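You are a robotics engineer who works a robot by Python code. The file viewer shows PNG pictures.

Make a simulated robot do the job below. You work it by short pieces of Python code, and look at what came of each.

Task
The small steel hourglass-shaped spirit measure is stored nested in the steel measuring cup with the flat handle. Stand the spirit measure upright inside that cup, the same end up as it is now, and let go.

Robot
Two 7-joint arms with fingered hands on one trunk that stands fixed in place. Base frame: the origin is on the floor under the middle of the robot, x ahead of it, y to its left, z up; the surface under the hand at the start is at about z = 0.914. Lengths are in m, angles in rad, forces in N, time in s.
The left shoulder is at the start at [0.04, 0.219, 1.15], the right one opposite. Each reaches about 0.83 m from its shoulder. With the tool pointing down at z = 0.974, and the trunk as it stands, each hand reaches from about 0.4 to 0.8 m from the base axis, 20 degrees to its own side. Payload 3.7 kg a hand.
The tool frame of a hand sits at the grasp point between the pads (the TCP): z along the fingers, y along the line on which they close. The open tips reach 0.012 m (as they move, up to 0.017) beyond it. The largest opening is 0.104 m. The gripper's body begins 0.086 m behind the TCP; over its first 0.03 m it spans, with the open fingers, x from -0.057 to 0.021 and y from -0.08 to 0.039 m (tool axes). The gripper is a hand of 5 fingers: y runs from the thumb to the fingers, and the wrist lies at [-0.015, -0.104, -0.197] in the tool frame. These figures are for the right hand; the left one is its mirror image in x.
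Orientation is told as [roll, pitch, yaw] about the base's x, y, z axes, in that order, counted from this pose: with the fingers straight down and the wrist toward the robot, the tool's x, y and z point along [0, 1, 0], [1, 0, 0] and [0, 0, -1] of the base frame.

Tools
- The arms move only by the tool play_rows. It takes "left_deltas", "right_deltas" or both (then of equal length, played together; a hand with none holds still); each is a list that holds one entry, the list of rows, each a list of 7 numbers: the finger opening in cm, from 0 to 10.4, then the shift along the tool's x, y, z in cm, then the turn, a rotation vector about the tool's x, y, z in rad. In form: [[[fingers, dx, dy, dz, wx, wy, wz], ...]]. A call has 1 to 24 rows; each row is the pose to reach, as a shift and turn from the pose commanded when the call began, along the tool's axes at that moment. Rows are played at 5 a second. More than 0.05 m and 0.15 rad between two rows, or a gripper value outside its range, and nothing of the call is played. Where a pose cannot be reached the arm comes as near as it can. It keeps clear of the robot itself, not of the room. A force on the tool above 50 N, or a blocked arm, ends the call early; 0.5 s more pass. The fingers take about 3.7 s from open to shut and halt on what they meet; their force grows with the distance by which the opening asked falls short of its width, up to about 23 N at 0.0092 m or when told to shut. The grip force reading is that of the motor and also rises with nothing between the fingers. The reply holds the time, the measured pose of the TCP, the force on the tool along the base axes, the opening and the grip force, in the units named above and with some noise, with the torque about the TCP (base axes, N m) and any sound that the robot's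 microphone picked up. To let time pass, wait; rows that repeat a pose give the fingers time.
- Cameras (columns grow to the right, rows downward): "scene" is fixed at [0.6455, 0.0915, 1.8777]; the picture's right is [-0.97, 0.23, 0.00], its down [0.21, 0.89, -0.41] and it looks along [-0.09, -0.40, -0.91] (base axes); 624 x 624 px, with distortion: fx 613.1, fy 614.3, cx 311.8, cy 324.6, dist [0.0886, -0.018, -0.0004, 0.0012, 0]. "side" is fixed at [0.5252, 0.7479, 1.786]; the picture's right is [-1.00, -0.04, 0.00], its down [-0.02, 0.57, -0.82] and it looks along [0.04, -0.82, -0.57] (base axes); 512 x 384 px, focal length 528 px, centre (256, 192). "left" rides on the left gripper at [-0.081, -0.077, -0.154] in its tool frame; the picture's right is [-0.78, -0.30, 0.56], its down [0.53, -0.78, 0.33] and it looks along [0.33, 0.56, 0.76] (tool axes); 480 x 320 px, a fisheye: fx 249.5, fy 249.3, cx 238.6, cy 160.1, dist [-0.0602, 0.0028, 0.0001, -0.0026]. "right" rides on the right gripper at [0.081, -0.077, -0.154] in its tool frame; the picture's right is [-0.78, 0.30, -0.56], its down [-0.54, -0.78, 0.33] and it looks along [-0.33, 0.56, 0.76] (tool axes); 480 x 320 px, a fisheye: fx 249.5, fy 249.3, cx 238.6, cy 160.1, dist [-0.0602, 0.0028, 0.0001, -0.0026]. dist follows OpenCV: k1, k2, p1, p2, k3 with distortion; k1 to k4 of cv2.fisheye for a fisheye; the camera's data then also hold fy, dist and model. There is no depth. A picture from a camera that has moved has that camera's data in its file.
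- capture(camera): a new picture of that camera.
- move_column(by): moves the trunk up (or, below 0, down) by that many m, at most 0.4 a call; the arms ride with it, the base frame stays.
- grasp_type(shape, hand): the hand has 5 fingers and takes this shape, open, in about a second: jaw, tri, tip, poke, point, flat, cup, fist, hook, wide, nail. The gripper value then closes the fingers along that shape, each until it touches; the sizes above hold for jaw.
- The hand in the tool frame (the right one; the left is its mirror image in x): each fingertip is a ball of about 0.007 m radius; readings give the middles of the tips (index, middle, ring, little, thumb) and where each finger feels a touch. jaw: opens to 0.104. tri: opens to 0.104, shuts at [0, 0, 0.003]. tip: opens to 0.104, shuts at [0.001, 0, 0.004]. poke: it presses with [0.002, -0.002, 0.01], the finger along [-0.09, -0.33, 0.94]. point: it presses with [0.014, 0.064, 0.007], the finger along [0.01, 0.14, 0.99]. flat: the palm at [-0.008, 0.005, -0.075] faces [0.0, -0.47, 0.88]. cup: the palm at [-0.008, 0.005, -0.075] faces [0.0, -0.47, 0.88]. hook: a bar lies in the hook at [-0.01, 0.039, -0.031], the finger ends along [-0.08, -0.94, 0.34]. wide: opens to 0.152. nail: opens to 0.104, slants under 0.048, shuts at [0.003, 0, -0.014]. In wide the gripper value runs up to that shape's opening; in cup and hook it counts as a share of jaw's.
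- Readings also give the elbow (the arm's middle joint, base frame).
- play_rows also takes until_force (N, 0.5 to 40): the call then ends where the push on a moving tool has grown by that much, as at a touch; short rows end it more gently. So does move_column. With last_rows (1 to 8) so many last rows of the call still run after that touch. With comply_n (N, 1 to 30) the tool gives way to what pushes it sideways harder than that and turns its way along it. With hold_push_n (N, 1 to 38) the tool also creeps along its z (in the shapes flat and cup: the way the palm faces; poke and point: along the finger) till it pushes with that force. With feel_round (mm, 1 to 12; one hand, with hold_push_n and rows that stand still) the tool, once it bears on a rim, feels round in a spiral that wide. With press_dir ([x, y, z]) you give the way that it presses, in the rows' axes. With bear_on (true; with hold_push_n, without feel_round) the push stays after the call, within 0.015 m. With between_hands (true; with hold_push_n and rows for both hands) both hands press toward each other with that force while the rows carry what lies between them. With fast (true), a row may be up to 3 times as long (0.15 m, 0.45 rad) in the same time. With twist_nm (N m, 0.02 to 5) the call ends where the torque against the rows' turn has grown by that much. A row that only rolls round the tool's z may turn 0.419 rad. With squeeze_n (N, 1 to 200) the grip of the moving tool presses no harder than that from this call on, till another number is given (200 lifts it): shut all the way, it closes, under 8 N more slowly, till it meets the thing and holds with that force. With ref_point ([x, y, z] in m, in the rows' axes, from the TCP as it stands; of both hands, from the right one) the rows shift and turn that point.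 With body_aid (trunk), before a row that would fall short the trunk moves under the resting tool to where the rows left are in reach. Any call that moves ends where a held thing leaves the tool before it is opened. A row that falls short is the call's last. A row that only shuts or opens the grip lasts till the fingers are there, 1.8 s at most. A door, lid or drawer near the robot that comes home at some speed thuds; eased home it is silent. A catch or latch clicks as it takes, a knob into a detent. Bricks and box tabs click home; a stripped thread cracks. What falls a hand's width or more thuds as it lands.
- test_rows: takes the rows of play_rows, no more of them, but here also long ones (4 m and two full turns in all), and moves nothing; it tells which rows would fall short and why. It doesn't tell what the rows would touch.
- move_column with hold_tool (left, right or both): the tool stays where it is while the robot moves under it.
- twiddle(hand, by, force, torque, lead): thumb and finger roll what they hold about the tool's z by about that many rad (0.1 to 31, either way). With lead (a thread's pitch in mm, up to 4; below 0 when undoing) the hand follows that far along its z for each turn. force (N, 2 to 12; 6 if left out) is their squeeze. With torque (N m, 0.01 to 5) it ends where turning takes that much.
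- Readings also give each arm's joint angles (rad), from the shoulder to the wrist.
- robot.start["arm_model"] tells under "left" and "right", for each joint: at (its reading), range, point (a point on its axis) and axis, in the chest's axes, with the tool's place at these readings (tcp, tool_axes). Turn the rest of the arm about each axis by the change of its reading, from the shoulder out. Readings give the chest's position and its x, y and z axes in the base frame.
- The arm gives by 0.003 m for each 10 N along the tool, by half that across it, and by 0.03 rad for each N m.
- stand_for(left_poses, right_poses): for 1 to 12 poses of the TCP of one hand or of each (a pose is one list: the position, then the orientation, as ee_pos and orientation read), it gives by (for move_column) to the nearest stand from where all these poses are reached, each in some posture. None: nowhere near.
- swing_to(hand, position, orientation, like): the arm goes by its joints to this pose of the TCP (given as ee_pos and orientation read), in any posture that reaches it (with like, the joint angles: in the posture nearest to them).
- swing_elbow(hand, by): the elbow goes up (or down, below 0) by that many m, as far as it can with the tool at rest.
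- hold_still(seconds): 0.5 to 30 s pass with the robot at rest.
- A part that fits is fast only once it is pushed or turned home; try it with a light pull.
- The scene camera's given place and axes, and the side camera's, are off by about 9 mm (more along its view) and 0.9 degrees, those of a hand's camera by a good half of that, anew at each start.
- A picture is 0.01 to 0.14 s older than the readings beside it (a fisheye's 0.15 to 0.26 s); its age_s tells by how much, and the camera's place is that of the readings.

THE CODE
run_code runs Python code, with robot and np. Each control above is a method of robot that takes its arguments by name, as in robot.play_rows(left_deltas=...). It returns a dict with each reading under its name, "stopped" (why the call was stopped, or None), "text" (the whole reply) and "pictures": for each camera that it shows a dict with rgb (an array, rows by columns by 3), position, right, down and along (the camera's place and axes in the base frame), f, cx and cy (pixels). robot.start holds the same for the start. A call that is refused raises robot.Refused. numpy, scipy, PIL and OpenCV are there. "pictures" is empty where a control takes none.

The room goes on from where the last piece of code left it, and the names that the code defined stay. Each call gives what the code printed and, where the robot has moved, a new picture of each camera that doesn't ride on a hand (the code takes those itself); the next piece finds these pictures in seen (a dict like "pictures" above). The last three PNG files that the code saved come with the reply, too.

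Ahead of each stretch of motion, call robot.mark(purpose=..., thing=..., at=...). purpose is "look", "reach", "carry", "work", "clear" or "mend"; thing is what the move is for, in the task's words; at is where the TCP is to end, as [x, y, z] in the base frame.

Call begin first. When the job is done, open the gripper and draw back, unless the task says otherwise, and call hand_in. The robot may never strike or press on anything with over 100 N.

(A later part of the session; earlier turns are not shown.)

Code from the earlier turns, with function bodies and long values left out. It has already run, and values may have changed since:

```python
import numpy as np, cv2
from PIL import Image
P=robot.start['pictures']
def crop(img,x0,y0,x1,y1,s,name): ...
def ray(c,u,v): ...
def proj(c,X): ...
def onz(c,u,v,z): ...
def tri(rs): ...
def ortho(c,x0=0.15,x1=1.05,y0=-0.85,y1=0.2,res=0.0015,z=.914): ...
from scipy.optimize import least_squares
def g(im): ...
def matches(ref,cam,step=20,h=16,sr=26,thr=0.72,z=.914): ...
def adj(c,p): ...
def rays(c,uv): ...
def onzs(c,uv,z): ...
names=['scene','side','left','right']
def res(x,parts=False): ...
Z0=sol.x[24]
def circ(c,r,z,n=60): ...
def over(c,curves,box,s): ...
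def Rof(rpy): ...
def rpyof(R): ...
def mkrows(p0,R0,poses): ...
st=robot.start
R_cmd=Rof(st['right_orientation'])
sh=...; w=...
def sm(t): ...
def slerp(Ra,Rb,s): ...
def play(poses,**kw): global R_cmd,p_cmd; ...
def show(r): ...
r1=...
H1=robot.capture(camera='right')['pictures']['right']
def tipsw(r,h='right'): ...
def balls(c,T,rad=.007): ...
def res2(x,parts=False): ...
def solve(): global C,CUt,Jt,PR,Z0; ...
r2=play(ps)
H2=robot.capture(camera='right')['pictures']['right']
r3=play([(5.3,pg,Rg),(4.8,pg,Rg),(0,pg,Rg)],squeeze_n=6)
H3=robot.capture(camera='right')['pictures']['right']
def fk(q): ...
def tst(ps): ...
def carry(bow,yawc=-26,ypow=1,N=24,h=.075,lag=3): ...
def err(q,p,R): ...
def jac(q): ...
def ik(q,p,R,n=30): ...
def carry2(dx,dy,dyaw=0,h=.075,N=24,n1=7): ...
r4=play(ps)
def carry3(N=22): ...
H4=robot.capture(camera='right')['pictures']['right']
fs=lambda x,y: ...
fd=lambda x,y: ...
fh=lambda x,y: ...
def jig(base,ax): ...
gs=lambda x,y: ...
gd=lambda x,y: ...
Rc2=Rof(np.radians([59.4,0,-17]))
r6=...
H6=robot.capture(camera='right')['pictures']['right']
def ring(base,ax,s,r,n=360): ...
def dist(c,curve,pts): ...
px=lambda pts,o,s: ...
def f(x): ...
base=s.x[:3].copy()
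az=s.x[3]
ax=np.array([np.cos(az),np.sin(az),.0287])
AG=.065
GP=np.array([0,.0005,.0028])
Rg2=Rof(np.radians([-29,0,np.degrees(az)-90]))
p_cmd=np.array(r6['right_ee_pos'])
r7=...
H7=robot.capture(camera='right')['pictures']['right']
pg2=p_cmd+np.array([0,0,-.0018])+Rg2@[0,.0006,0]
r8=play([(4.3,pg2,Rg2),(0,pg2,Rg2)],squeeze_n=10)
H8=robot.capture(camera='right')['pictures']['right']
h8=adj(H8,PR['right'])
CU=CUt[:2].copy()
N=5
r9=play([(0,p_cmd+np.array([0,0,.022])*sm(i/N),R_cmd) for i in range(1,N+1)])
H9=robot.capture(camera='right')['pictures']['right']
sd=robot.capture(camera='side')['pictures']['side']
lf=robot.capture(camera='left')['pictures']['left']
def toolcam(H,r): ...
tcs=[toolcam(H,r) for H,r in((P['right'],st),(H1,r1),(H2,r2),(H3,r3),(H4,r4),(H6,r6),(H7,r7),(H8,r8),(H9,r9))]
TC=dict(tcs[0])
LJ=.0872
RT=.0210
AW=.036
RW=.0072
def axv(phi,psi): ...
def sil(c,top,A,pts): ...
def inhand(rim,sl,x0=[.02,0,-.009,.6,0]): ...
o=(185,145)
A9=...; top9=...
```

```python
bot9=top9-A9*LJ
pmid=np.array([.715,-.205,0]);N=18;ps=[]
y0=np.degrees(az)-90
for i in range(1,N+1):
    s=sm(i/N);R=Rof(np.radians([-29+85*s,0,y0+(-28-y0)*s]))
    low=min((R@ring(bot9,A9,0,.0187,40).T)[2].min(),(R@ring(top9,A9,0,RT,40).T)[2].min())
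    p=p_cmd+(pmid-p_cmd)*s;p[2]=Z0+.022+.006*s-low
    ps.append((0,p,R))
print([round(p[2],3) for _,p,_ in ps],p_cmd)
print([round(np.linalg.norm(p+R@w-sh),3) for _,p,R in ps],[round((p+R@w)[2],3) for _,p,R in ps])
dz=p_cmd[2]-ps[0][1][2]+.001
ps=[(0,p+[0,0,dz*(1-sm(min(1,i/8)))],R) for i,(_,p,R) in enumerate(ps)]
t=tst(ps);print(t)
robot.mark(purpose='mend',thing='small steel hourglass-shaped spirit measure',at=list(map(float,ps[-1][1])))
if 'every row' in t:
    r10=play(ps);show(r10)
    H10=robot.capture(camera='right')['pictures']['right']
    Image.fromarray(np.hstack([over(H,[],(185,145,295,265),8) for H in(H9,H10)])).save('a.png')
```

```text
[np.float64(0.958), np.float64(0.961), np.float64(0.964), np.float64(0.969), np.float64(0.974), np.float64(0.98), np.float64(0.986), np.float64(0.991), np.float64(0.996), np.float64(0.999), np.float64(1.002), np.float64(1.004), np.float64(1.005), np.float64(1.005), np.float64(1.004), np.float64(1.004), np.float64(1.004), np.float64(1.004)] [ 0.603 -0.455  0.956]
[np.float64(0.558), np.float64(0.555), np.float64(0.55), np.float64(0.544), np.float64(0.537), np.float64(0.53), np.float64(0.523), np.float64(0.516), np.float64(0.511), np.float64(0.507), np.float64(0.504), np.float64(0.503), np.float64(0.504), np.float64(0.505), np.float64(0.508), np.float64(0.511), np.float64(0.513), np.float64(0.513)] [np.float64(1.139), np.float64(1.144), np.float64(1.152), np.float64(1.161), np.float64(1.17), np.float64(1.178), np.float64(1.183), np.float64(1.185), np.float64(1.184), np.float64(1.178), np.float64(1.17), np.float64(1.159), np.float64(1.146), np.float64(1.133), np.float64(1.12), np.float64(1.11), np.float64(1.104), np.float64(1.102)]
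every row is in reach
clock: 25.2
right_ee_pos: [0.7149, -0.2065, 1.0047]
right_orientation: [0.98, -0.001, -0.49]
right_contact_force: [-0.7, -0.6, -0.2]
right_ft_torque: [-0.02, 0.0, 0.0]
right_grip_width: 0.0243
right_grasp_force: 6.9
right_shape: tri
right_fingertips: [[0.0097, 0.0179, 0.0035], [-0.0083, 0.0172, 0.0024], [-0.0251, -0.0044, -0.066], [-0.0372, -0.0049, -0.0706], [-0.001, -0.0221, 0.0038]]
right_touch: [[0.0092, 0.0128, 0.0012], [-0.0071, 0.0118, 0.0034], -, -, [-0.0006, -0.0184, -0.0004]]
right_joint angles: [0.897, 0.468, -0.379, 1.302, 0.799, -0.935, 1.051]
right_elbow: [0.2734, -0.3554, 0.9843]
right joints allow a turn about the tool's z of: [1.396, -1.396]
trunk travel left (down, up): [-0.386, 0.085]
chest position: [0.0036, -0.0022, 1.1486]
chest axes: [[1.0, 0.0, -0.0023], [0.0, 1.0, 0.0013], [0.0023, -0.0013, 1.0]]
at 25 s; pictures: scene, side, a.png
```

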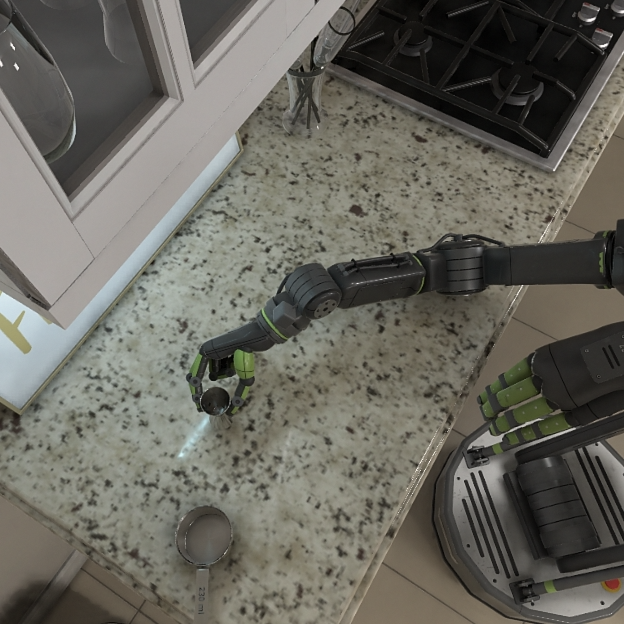

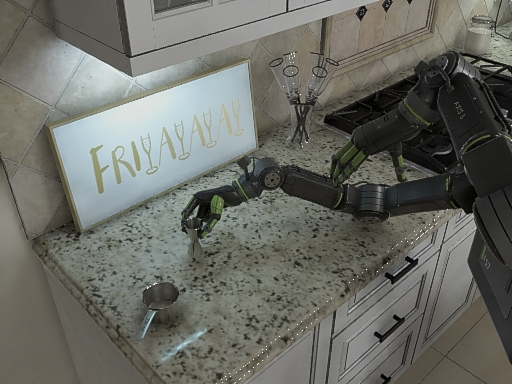

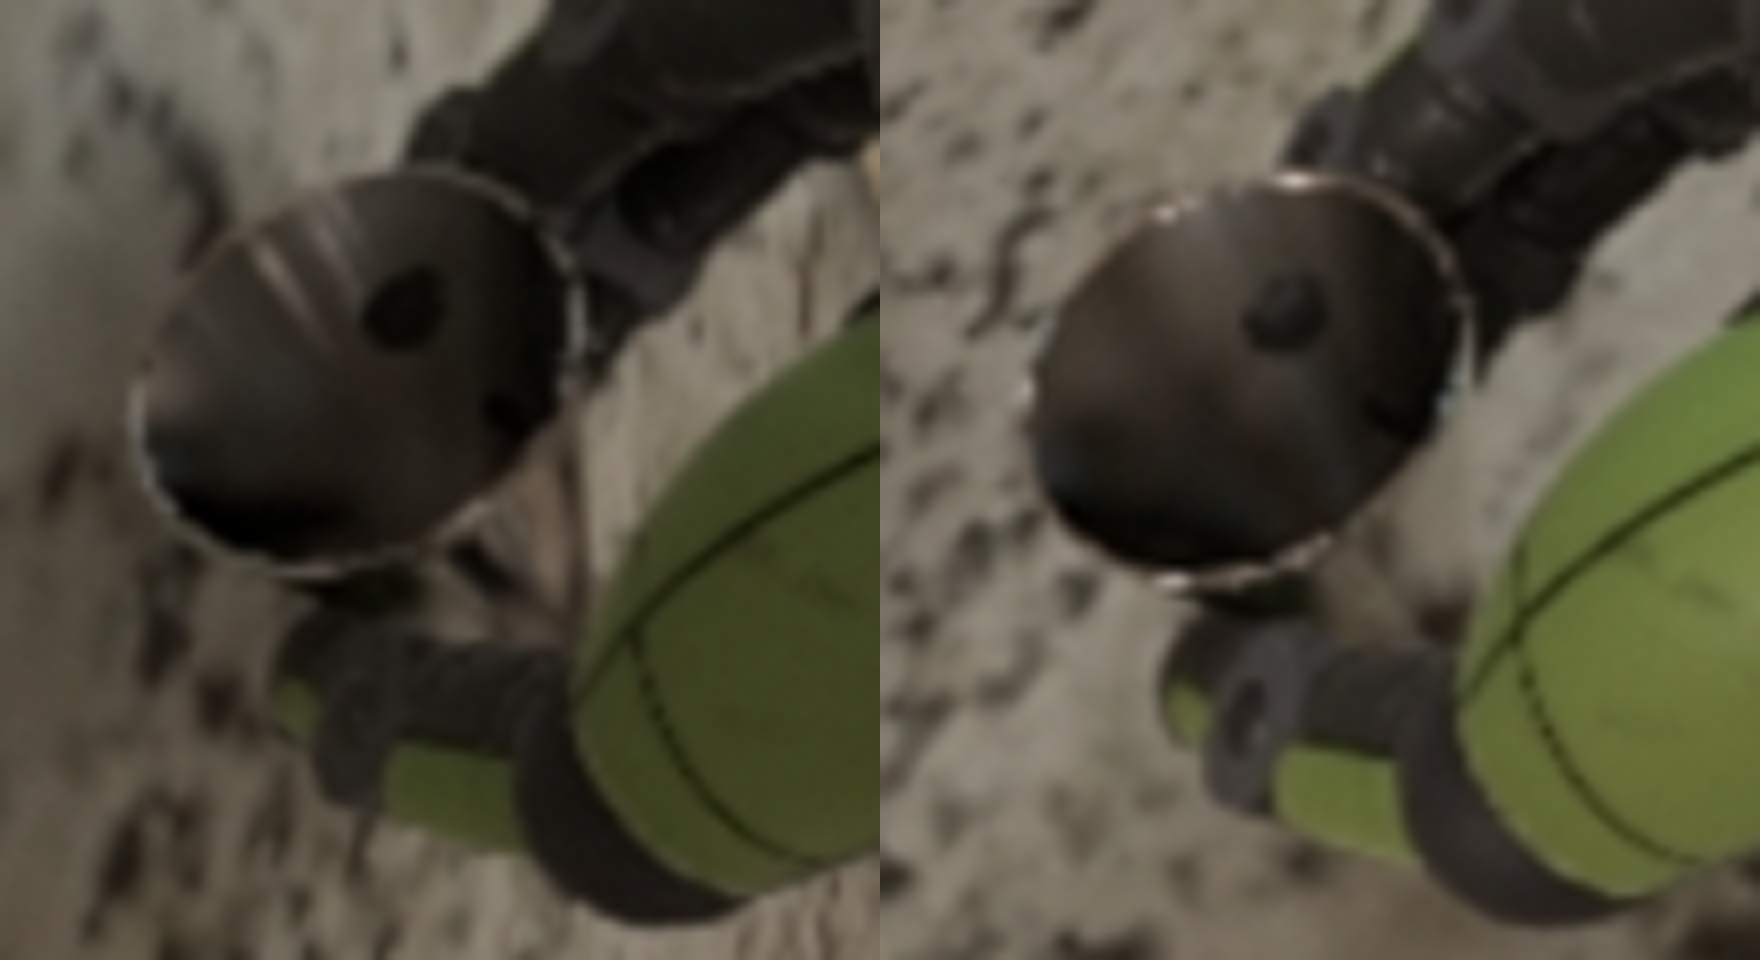

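```python
top10,A10=inhand(px(np.array([(1295,178),(1385,195),(1445,255),(1468,340),(1445,410),(1400,475),(1325,542),(1250,573),(1175,583),(1090,555),(1040,485),(1027,405),(1075,295),(1165,212)])-[880,0],o,8),[])
pm=np.array(r10['right_ee_pos']);Rm=Rof(r10['right_orientation'])
print('axis in world',Rm@A10)
JL=jig(pm+Rm@(top10-A10*LJ),Rm@A10)
a=adj(seen['scene'],PR['scene']);b=adj(seen['side'],PR['side']);l=adj(robot.capture(camera='left')['pictures']['left'],PR['left'])
u=proj(l,pm)[0].astype(int)
Image.fromarray(np.hstack([over(a,JL,(188,375,250,440),10),over(b,JL,(170,205,225,270),10),over(l,JL,(u[0]-25,u[1]-25,u[0]+25,u[1]+40),10)])).save('a.png')
Image.fromarray(over(b,[],(320,165,430,245),9)).save('b.png')
for yaw in(-17,-12,-8,-5):
    R=Rof(np.radians([54,0,yaw]));p=np.array([*CU,Z0+.001])-R@(top10-A10*LJ);print(yaw,p,p+R@w,np.linalg.norm(p+R@w-sh))
```

```text
top [ 18.646  -3.587 -14.891] phi,psi [32.168 -1.421] grip at 61.809922975569364 [-2.84  -2.957 -1.378] rms 0.29
axis in world [-0.009  0.038  0.999]
-17 [ 0.768 -0.034  0.977] [ 0.619 -0.164  1.081] 0.5865661689281713
-12 [ 0.767 -0.034  0.977] [ 0.63  -0.177  1.081] 0.5968340966761493
-8 [ 0.767 -0.033  0.977] [ 0.64  -0.186  1.081] 0.6060261515202037
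-5 [ 0.766 -0.033  0.977] [ 0.648 -0.192  1.081] 0.6134367567030385
at 25 s; pictures: a.png, b.png
```

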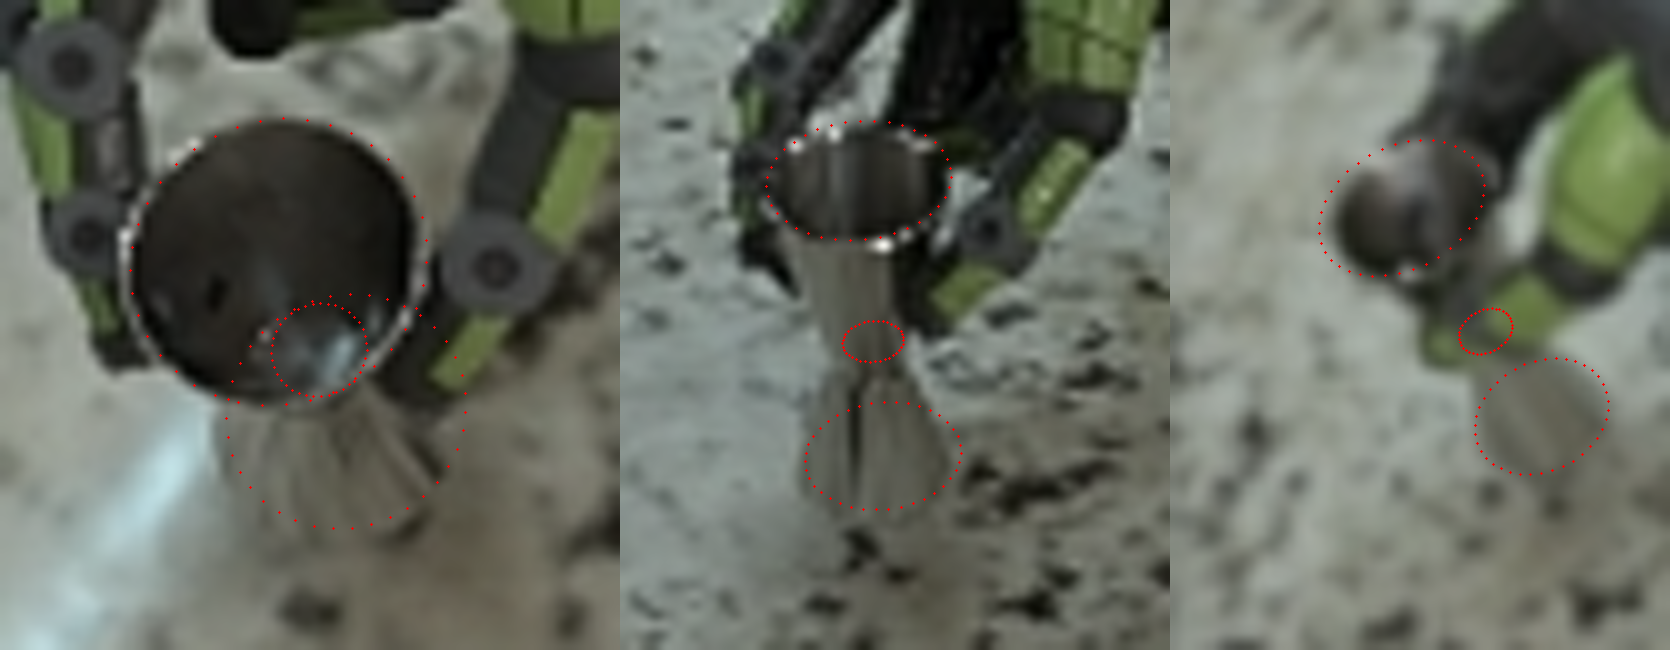

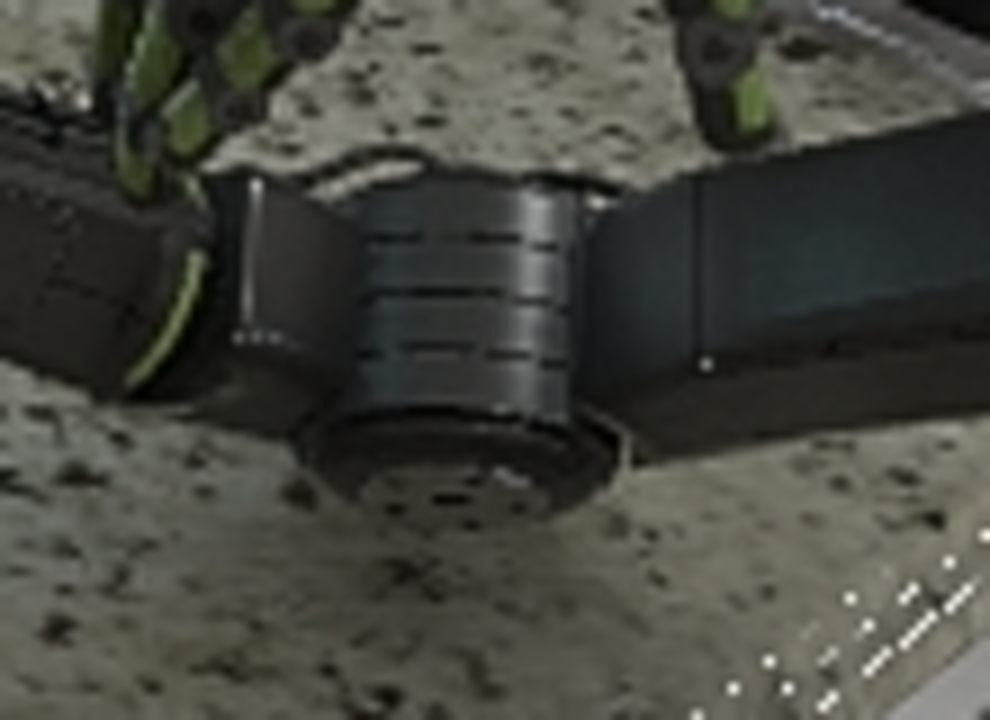

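```python
Aj=Rm.T@np.array([-.025,.012,1]);Aj/=np.linalg.norm(Aj);botj=top10-Aj*LJ
Rc2=Rof(np.radians([56,.8,-15]))
pc2=np.array([*CU,Z0+.001])-Rc2@botj;pab=pc2+[0,0,.064]
robot.mark(purpose='carry',thing='small steel hourglass-shaped spirit measure',at=list(map(float,pc2)))
p_cmd=pm.copy();N=12
ps=[(0,p_cmd+(pab-p_cmd)*np.array([sm(i/N)]*2+[sm(min(1,i/6))]),slerp(R_cmd,Rc2,sm(i/N))) for i in range(1,N+1)]
t=tst(ps+[(0,pc2-[0,0,.005],Rc2)]);print(t)
if 'every row' in t:
    r11=play(ps);show(r11);print(pab)
    G={k:adj(robot.capture(camera=k)['pictures'][k],PR[k]) for k in names}
    pm=np.array(r11['right_ee_pos']);Rm=Rof(r11['right_orientation'])
    cc=[circ(CU,.0395,CUt[2])];JL=jig(pm+Rm@botj,Rm@Aj)
    Image.fromarray(np.hstack([over(G['scene'],JL+cc,(160,495,240,585),8),over(G['side'],JL+cc,(120,235,195,325),8),over(G['left'],JL+cc,(215,35,280,125),8)])).save('a.png')
    Image.fromarray(np.hstack([over(H,[],(185,145,295,285),7) for H in(H10,G['right'])])).save('b.png')
```

```text
every row is in reach
clock: 28.1
right_ee_pos: [0.7662, -0.0369, 1.0412]
right_orientation: [0.979, 0.017, -0.26]
right_contact_force: [0.2, 0.3, -0.7]
right_ft_torque: [0.01, 0.02, 0.0]
right_grip_width: 0.0242
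right_grasp_force: 7.2
right_shape: tri
right_fingertips: [[0.0097, 0.0179, 0.0035], [-0.0083, 0.0172, 0.0024], [-0.0251, -0.0044, -0.066], [-0.0372, -0.0049, -0.0706], [-0.0006, -0.0236, 0.004]]
right_touch: [[0.0092, 0.013, 0.0021], [-0.0069, 0.0119, 0.0042], -, -, [0.0003, -0.0173, -0.001]]
right_joint angles: [1.237, 0.093, -0.469, 0.754, 0.88, -0.864, 0.798]
right_elbow: [0.3467, -0.2385, 1.0617]
right joints allow a turn about the tool's z of: [0.524, -0.524]
trunk travel left (down, up): [-0.386, 0.085]
chest position: [0.0033, -0.0004, 1.1479]
chest axes: [[1.0, 0.0, -0.0027], [0.0, 1.0, 0.0005], [0.0027, -0.0005, 1.0]]
[ 0.767 -0.039  1.041]
at 28 s; pictures: scene, side, a.png, b.png
```

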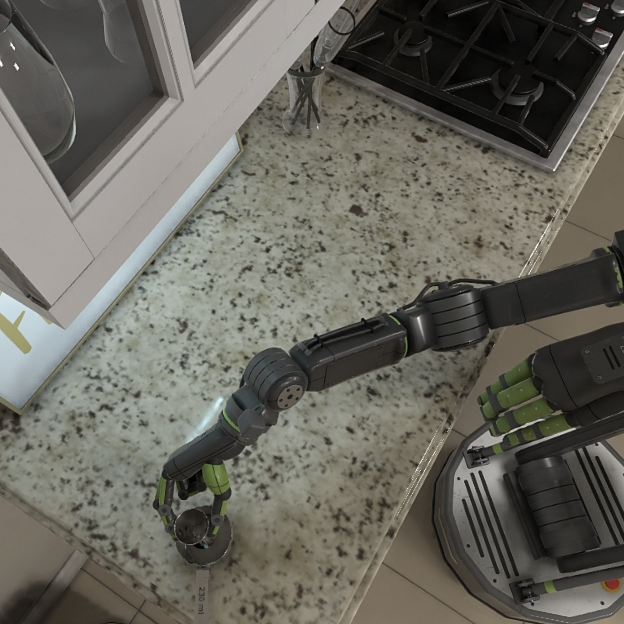

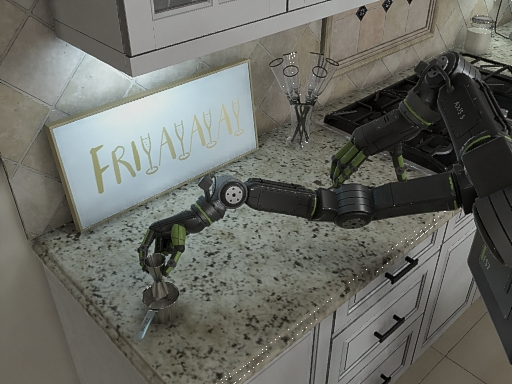

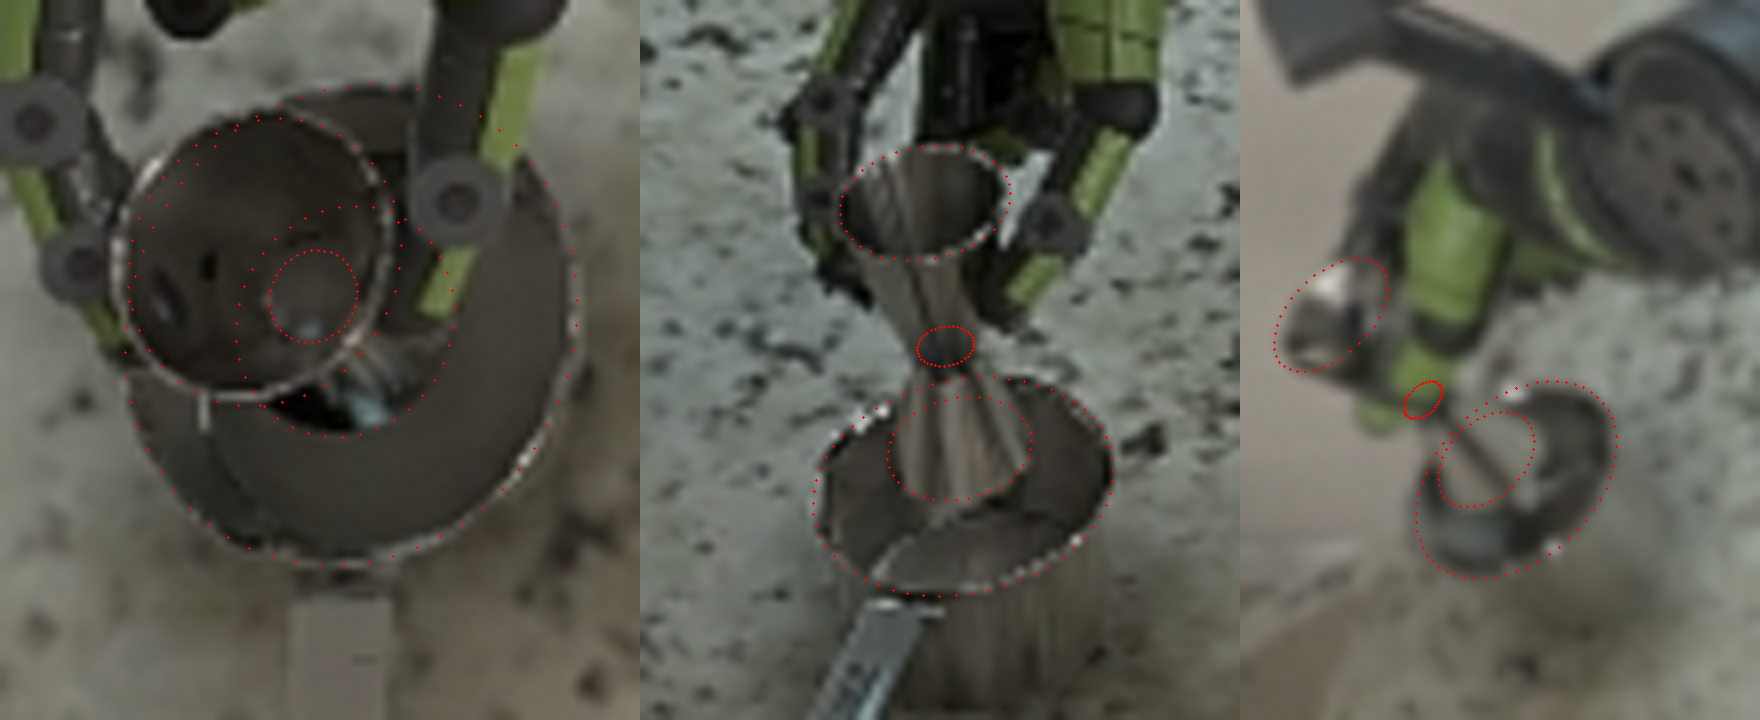

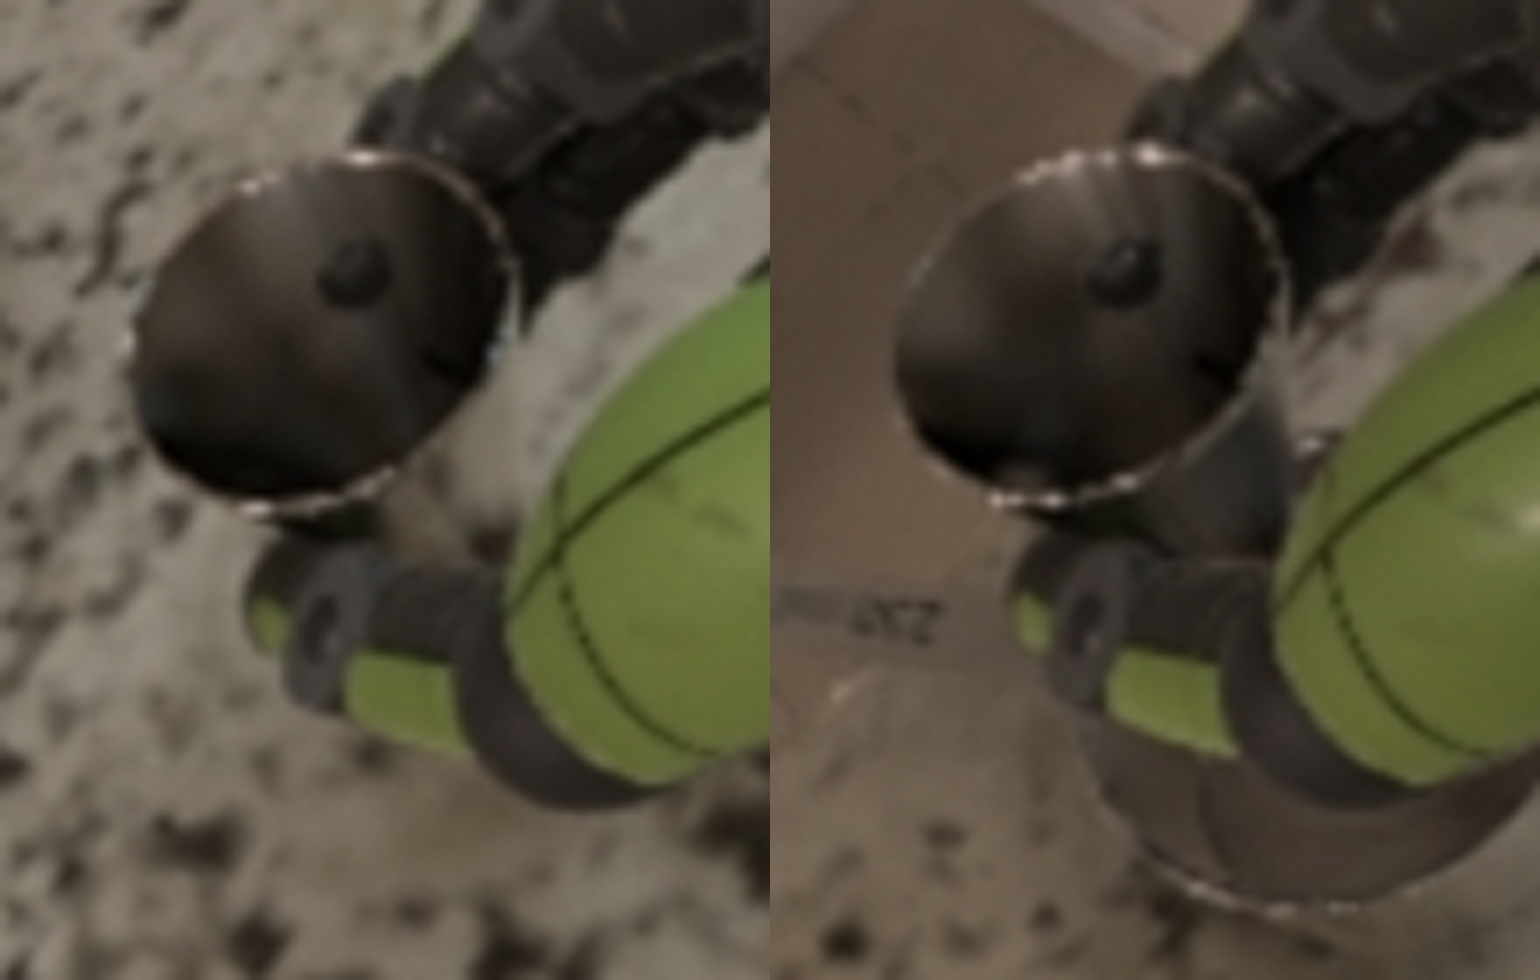

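```python
robot.mark(purpose='carry',thing='small steel hourglass-shaped spirit measure',at=list(map(float,pc2)))
p_cmd=pm.copy();N=7;pe=pc2+[0,0,.005]
r12=play([(0,p_cmd+(pe-p_cmd)*sm(i/N),Rc2) for i in range(1,N+1)]);show(r12)
if r12['stopped'] is None:
    r13=play([(0,pe-[0,0,.0011*i],Rc2) for i in range(1,10)],until_force=1.5);show(r13)
print(pc2)
G={k:adj(robot.capture(camera=k)['pictures'][k],PR[k]) for k in names}
JL=jig(np.array([*CU,Z0+.001]),np.array([0,0,1.]))
Image.fromarray(np.hstack([over(G['scene'],JL[2:]+cc,(160,485,240,575),8),over(G['side'],JL[2:]+cc,(120,245,195,335),8),over(G['left'],JL[2:]+cc,(215,45,280,135),8)])).save('a.png')
Image.fromarray(np.hstack([over(H,[],(185,145,295,285),7) for H in(H10,G['right'])])).save('b.png')
```

```text
clock: 29.8
right_ee_pos: [0.7681, -0.0385, 0.9831]
right_orientation: [0.979, 0.017, -0.26]
right_contact_force: [-0.1, -0.1, -0.2]
right_ft_torque: [-0.02, 0.04, 0.03]
right_grip_width: 0.0243
right_grasp_force: 7.1
right_shape: tri
right_fingertips: [[0.0097, 0.0179, 0.0035], [-0.0083, 0.0172, 0.0024], [-0.0251, -0.0044, -0.066], [-0.0372, -0.0049, -0.0706], [-0.0006, -0.0236, 0.004]]
right_touch: [[0.0085, 0.0119, 0.0016], [-0.0065, 0.012, 0.0042], -, -, [-0.0001, -0.0185, 0.0005]]
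right_joint angles: [1.159, 0.077, -0.452, 0.696, 0.911, -0.766, 0.691]
right_elbow: [0.339, -0.2371, 1.0403]
right joints allow a turn about the tool's z of: [0.698, -0.349]
trunk travel left (down, up): [-0.386, 0.085]
chest position: [0.0032, -0.0003, 1.1479]
chest axes: [[1.0, 0.0, -0.0027], [0.0, 1.0, 0.0005], [0.0027, -0.0005, 1.0]]
clock: 30.8
right_ee_pos: [0.7677, -0.0386, 0.9828]
right_orientation: [0.979, 0.017, -0.261]
right_contact_force: [0.2, 0.2, -0.1]
right_ft_torque: [-0.02, -0.01, 0.0]
right_grip_width: 0.0243
right_grasp_force: 7.6
right_shape: tri
right_fingertips: [[0.0095, 0.0172, 0.0046], [-0.0083, 0.0172, 0.0024], [-0.0251, -0.0044, -0.066], [-0.0372, -0.0049, -0.0706], [0.0005, -0.022, 0.0027]]
right_touch: [[0.009, 0.0133, 0.0023], [-0.0072, 0.0122, 0.0038], -, -, [0.0012, -0.0178, -0.0003]]
right_joint angles: [1.157, 0.079, -0.452, 0.7, 0.909, -0.766, 0.695]
right_elbow: [0.3371, -0.2359, 1.0388]
right joints allow a turn about the tool's z of: [0.698, -0.349]
trunk travel left (down, up): [-0.386, 0.085]
chest position: [0.0032, -0.0004, 1.1479]
chest axes: [[1.0, 0.0, -0.0026], [0.0, 1.0, 0.0005], [0.0026, -0.0005, 1.0]]
stopped in row 3 (right hand): the force on the tool changed by as much as was asked; the commanded pose now lies on the row's line, as far along as the tool got
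[ 0.767 -0.039  0.977]
at 31 s; pictures: scene, side, a.png, b.png
```

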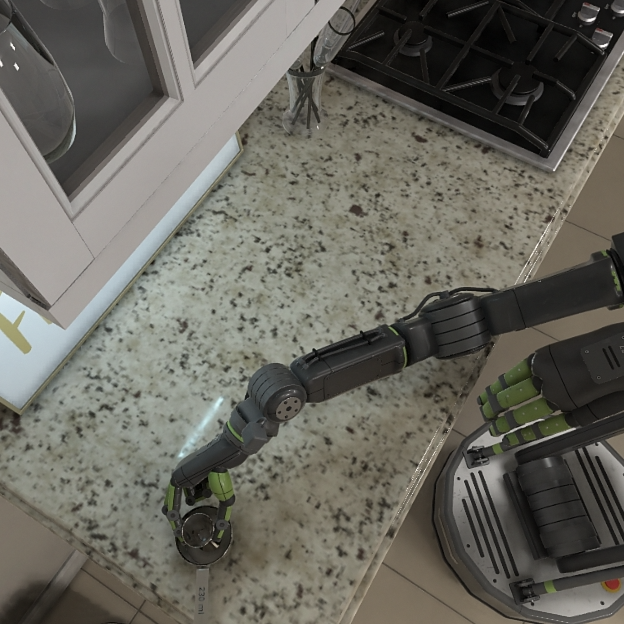

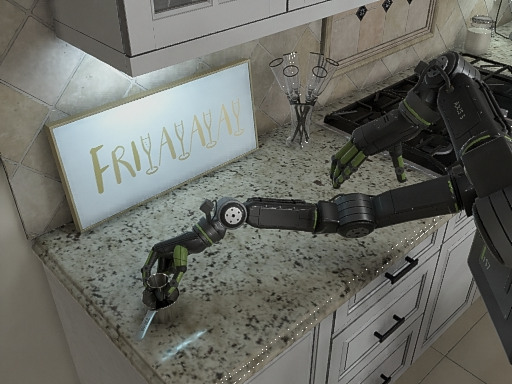

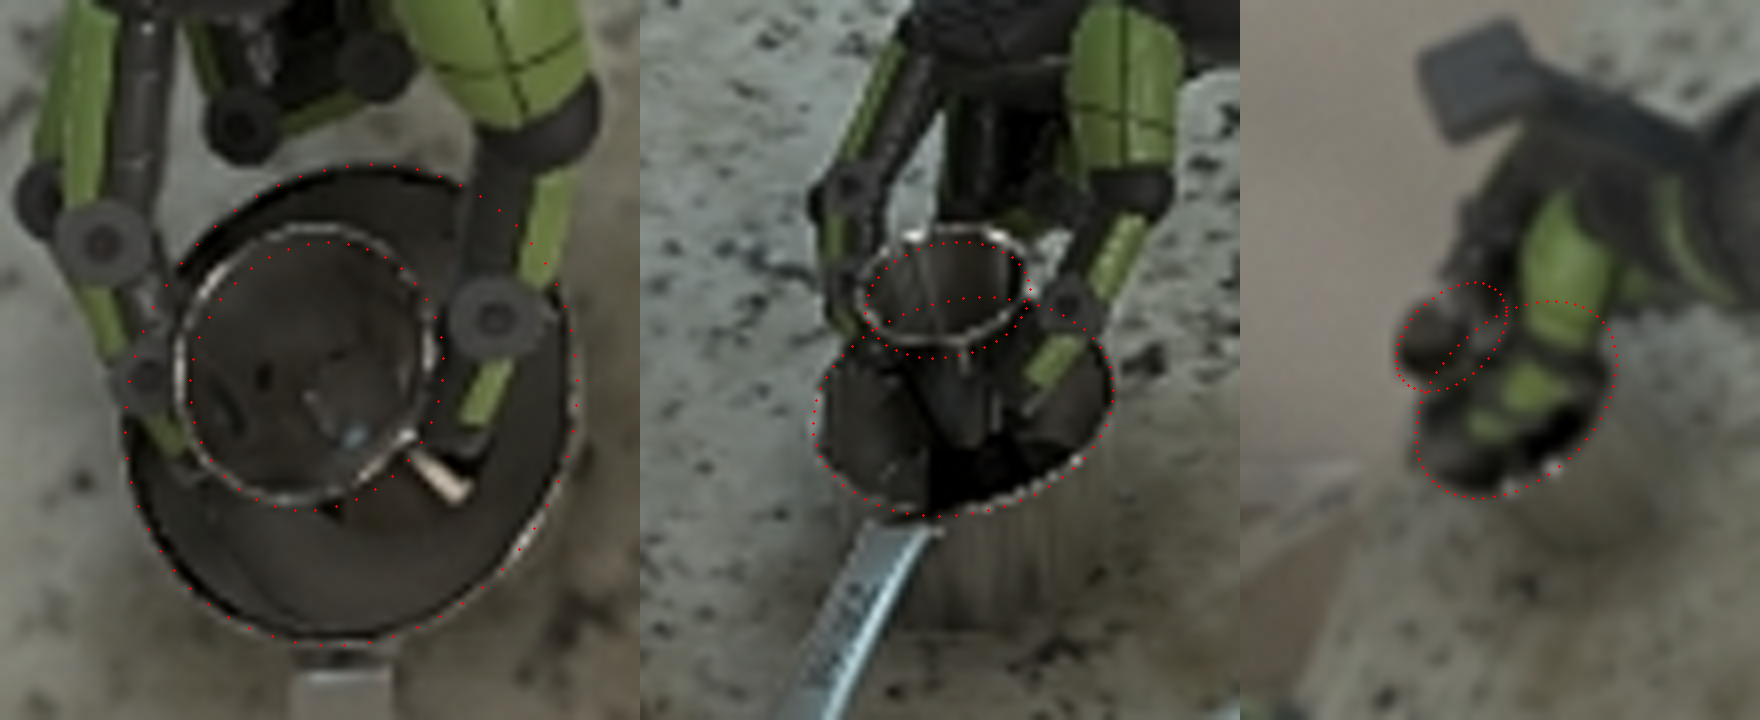

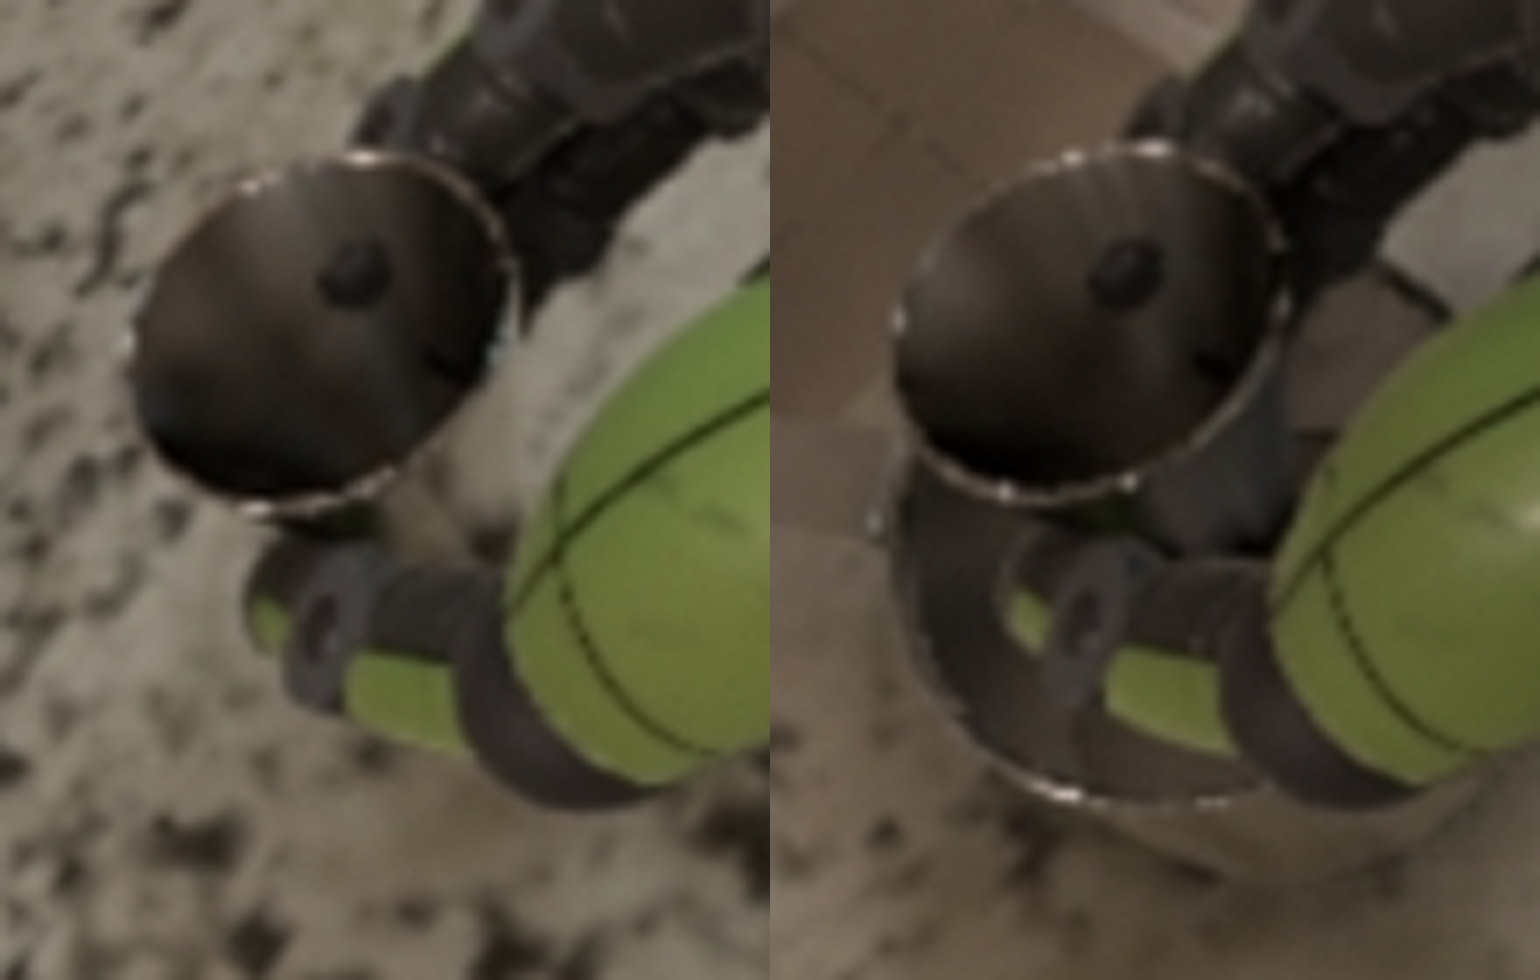

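```python
pe=p_cmd.copy()
robot.mark(purpose='carry',thing='small steel hourglass-shaped spirit measure',at=list(map(float,pc2)))
r14=play([(0,pe-[0,0,.0011*i],R_cmd) for i in range(1,9)],until_force=3);show(r14)
G={k:adj(robot.capture(camera=k)['pictures'][k],PR[k]) for k in names}
Image.fromarray(np.hstack([over(G['scene'],JL[2:]+cc,(160,485,240,575),8),over(G['side'],JL[2:]+cc,(120,245,195,335),8),over(G['left'],JL[2:]+cc,(215,45,280,135),8)])).save('a.png')
Image.fromarray(np.hstack([over(H,[],(185,145,295,285),7) for H in(H10,G['right'])])).save('b.png')
```

```text
clock: 32.5
right_ee_pos: [0.7676, -0.0401, 0.9787]
right_orientation: [0.977, 0.015, -0.262]
right_contact_force: [0.4, 0.7, 1.8]
right_ft_torque: [-0.02, 0.01, 0.0]
right_grip_width: 0.0208
right_grasp_force: 8.4
right_shape: tri
right_fingertips: [[0.0091, 0.0147, 0.0039], [-0.0091, 0.016, 0.0034], [-0.0251, -0.0044, -0.066], [-0.0372, -0.0049, -0.0706], [0.0001, -0.0215, 0.0025]]
right_touch: [[0.0091, 0.0118, 0.0021], [-0.0079, 0.0113, 0.0039], -, -, [0.001, -0.0161, 0.0003]]
right_joint angles: [1.152, 0.077, -0.449, 0.695, 0.913, -0.761, 0.684]
right_elbow: [0.3366, -0.2337, 1.0353]
right joints allow a turn about the tool's z of: [0.698, -0.349]
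trunk travel left (down, up): [-0.386, 0.085]
chest position: [0.0029, -0.0003, 1.1479]
chest axes: [[1.0, 0.0, -0.0023], [0.0, 1.0, 0.0004], [0.0023, -0.0004, 1.0]]
stopped in row 6 (right hand): the force on the tool changed by as much as was asked; the commanded pose now lies on the row's line, as far along as the tool got
at 32 s; pictures: scene, side, a.png, b.png
```

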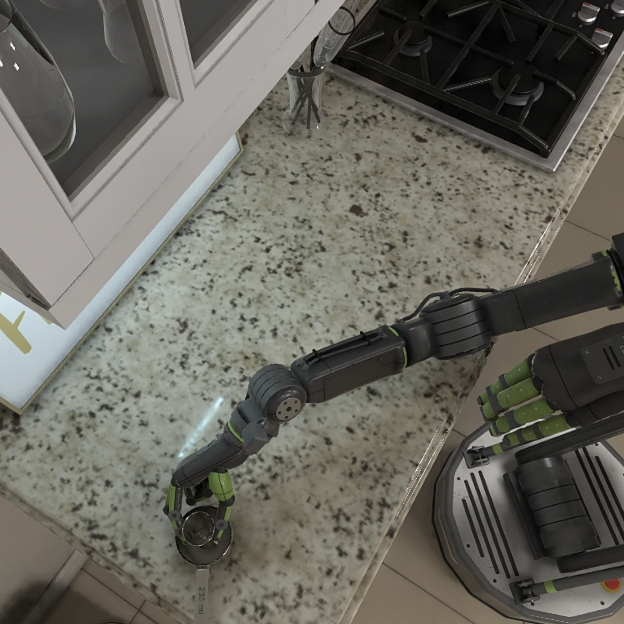

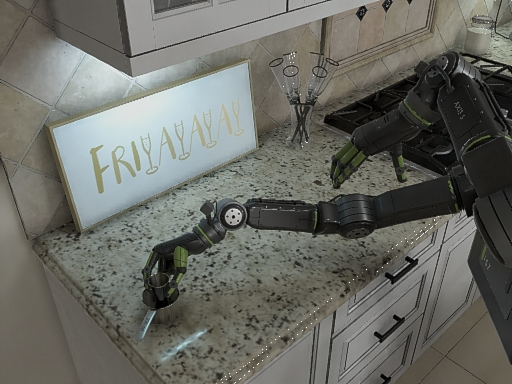

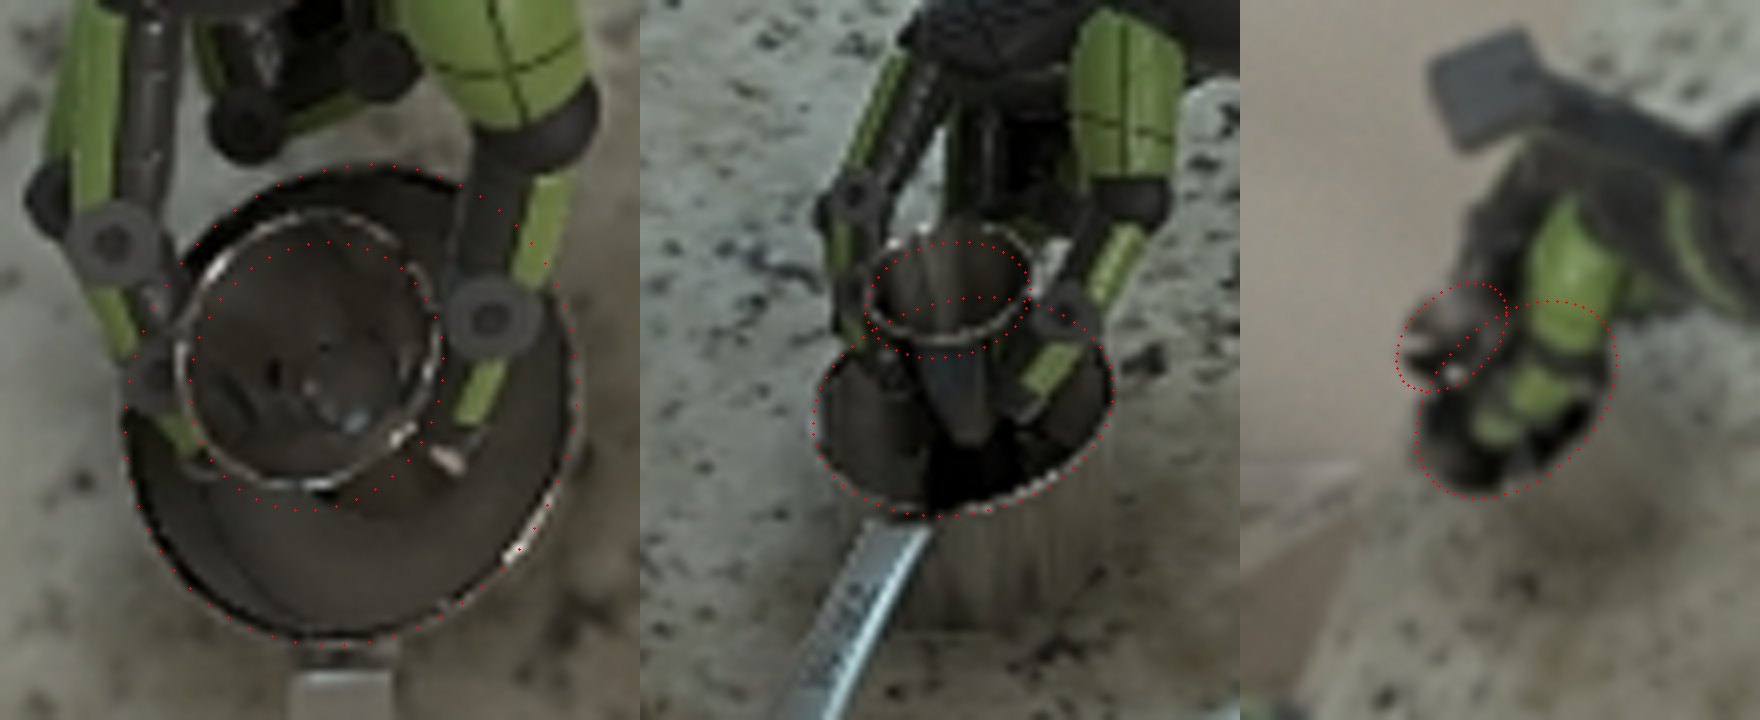

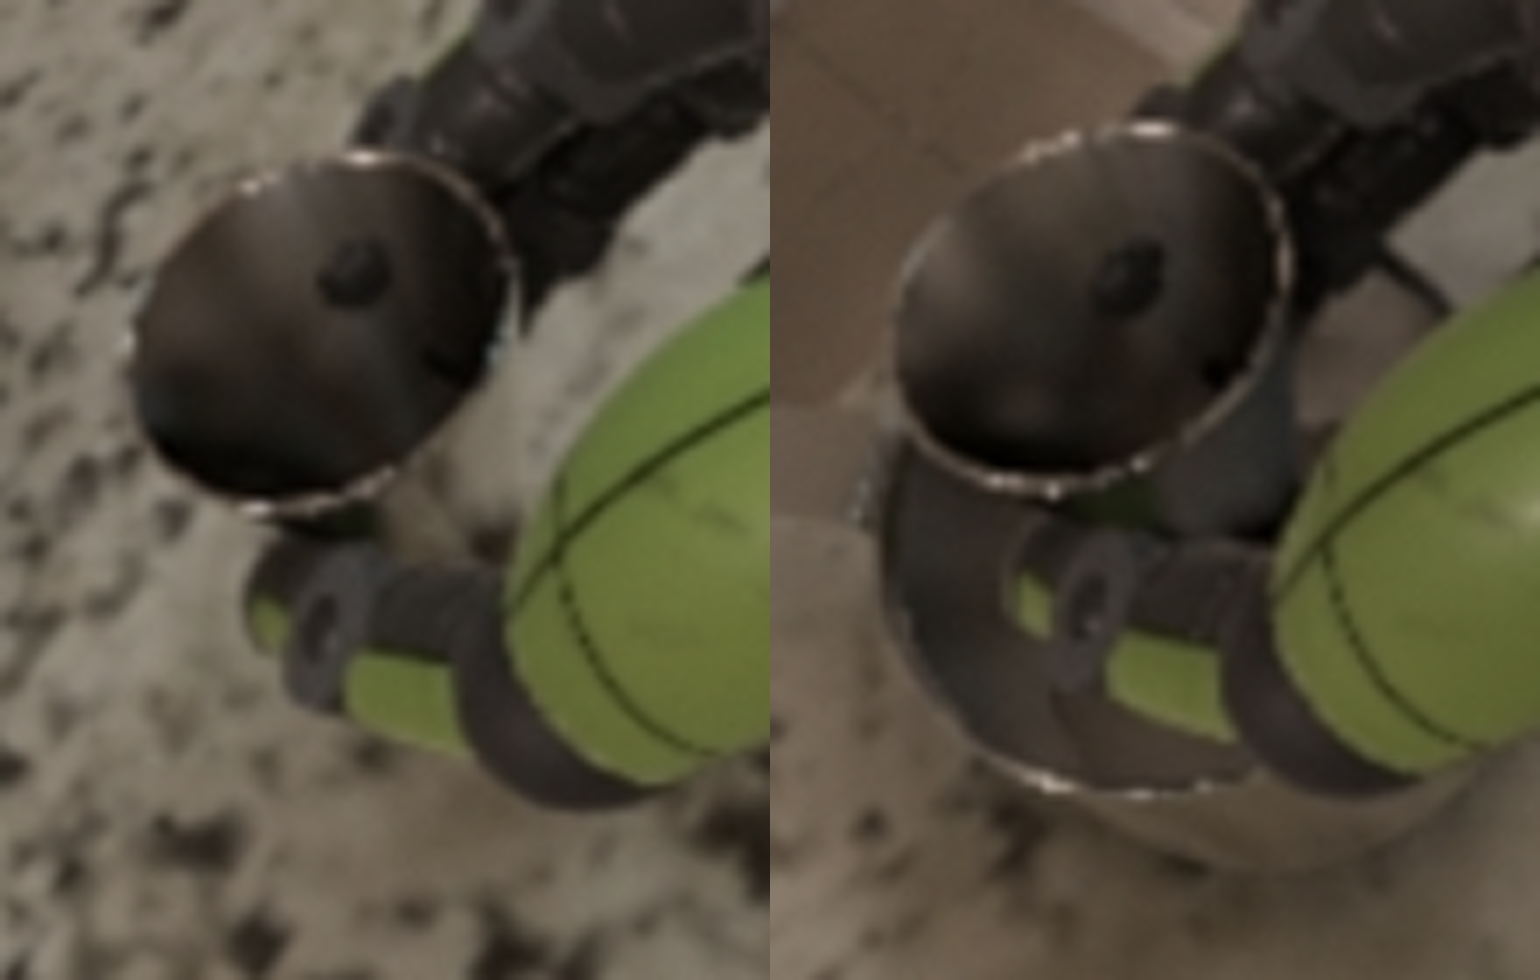

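```python
pe=p_cmd.copy();Rr=R_cmd.copy()
pend=pe+Rr@[0,0,-.10]+[-.02,0,.05]
robot.mark(purpose='clear',thing='small steel hourglass-shaped spirit measure',at=list(map(float,pend)))
d=Rr@[0,-.0015,0]+[0,0,.002]
r15=play([(2.6,pe,Rr),(3.1,pe,Rr),(3.6,pe+d*.4,Rr),(4.2,pe+d,Rr)]);show(r15)
G={k:adj(robot.capture(camera=k)['pictures'][k],PR[k]) for k in names}
Image.fromarray(np.hstack([over(G['scene'],JL[2:]+cc,(160,485,240,575),8),over(G['side'],JL[2:]+cc,(120,245,195,335),8),over(G['right'],[],(185,141,295,285),5)])).save('a.png')
```

```text
clock: 34.5
right_ee_pos: [0.7668, -0.0386, 0.9792]
right_orientation: [0.98, 0.016, -0.262]
right_contact_force: [-0.3, -0.2, 0.1]
right_ft_torque: [0.0, -0.02, -0.02]
right_grip_width: 0.0444
right_grasp_force: 0.1
right_shape: tri
right_fingertips: [[0.0072, 0.0276, 0.0037], [-0.0092, 0.0325, 0.0029], [-0.0254, -0.0083, -0.0566], [-0.0367, -0.0075, -0.0617], [0.0005, -0.0284, 0.0035]]
right_touch: [-, [-0.0142, 0.039, 0.0024], -, -, -]
right_joint angles: [1.148, 0.08, -0.45, 0.712, 0.906, -0.766, 0.698]
right_elbow: [0.334, -0.235, 1.0369]
right joints allow a turn about the tool's z of: [0.698, -0.349]
trunk travel left (down, up): [-0.386, 0.085]
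chest position: [0.003, -0.0004, 1.1479]
chest axes: [[1.0, 0.0, -0.0024], [0.0, 1.0, 0.0005], [0.0024, -0.0005, 1.0]]
at 35 s; pictures: scene, side, a.png
```

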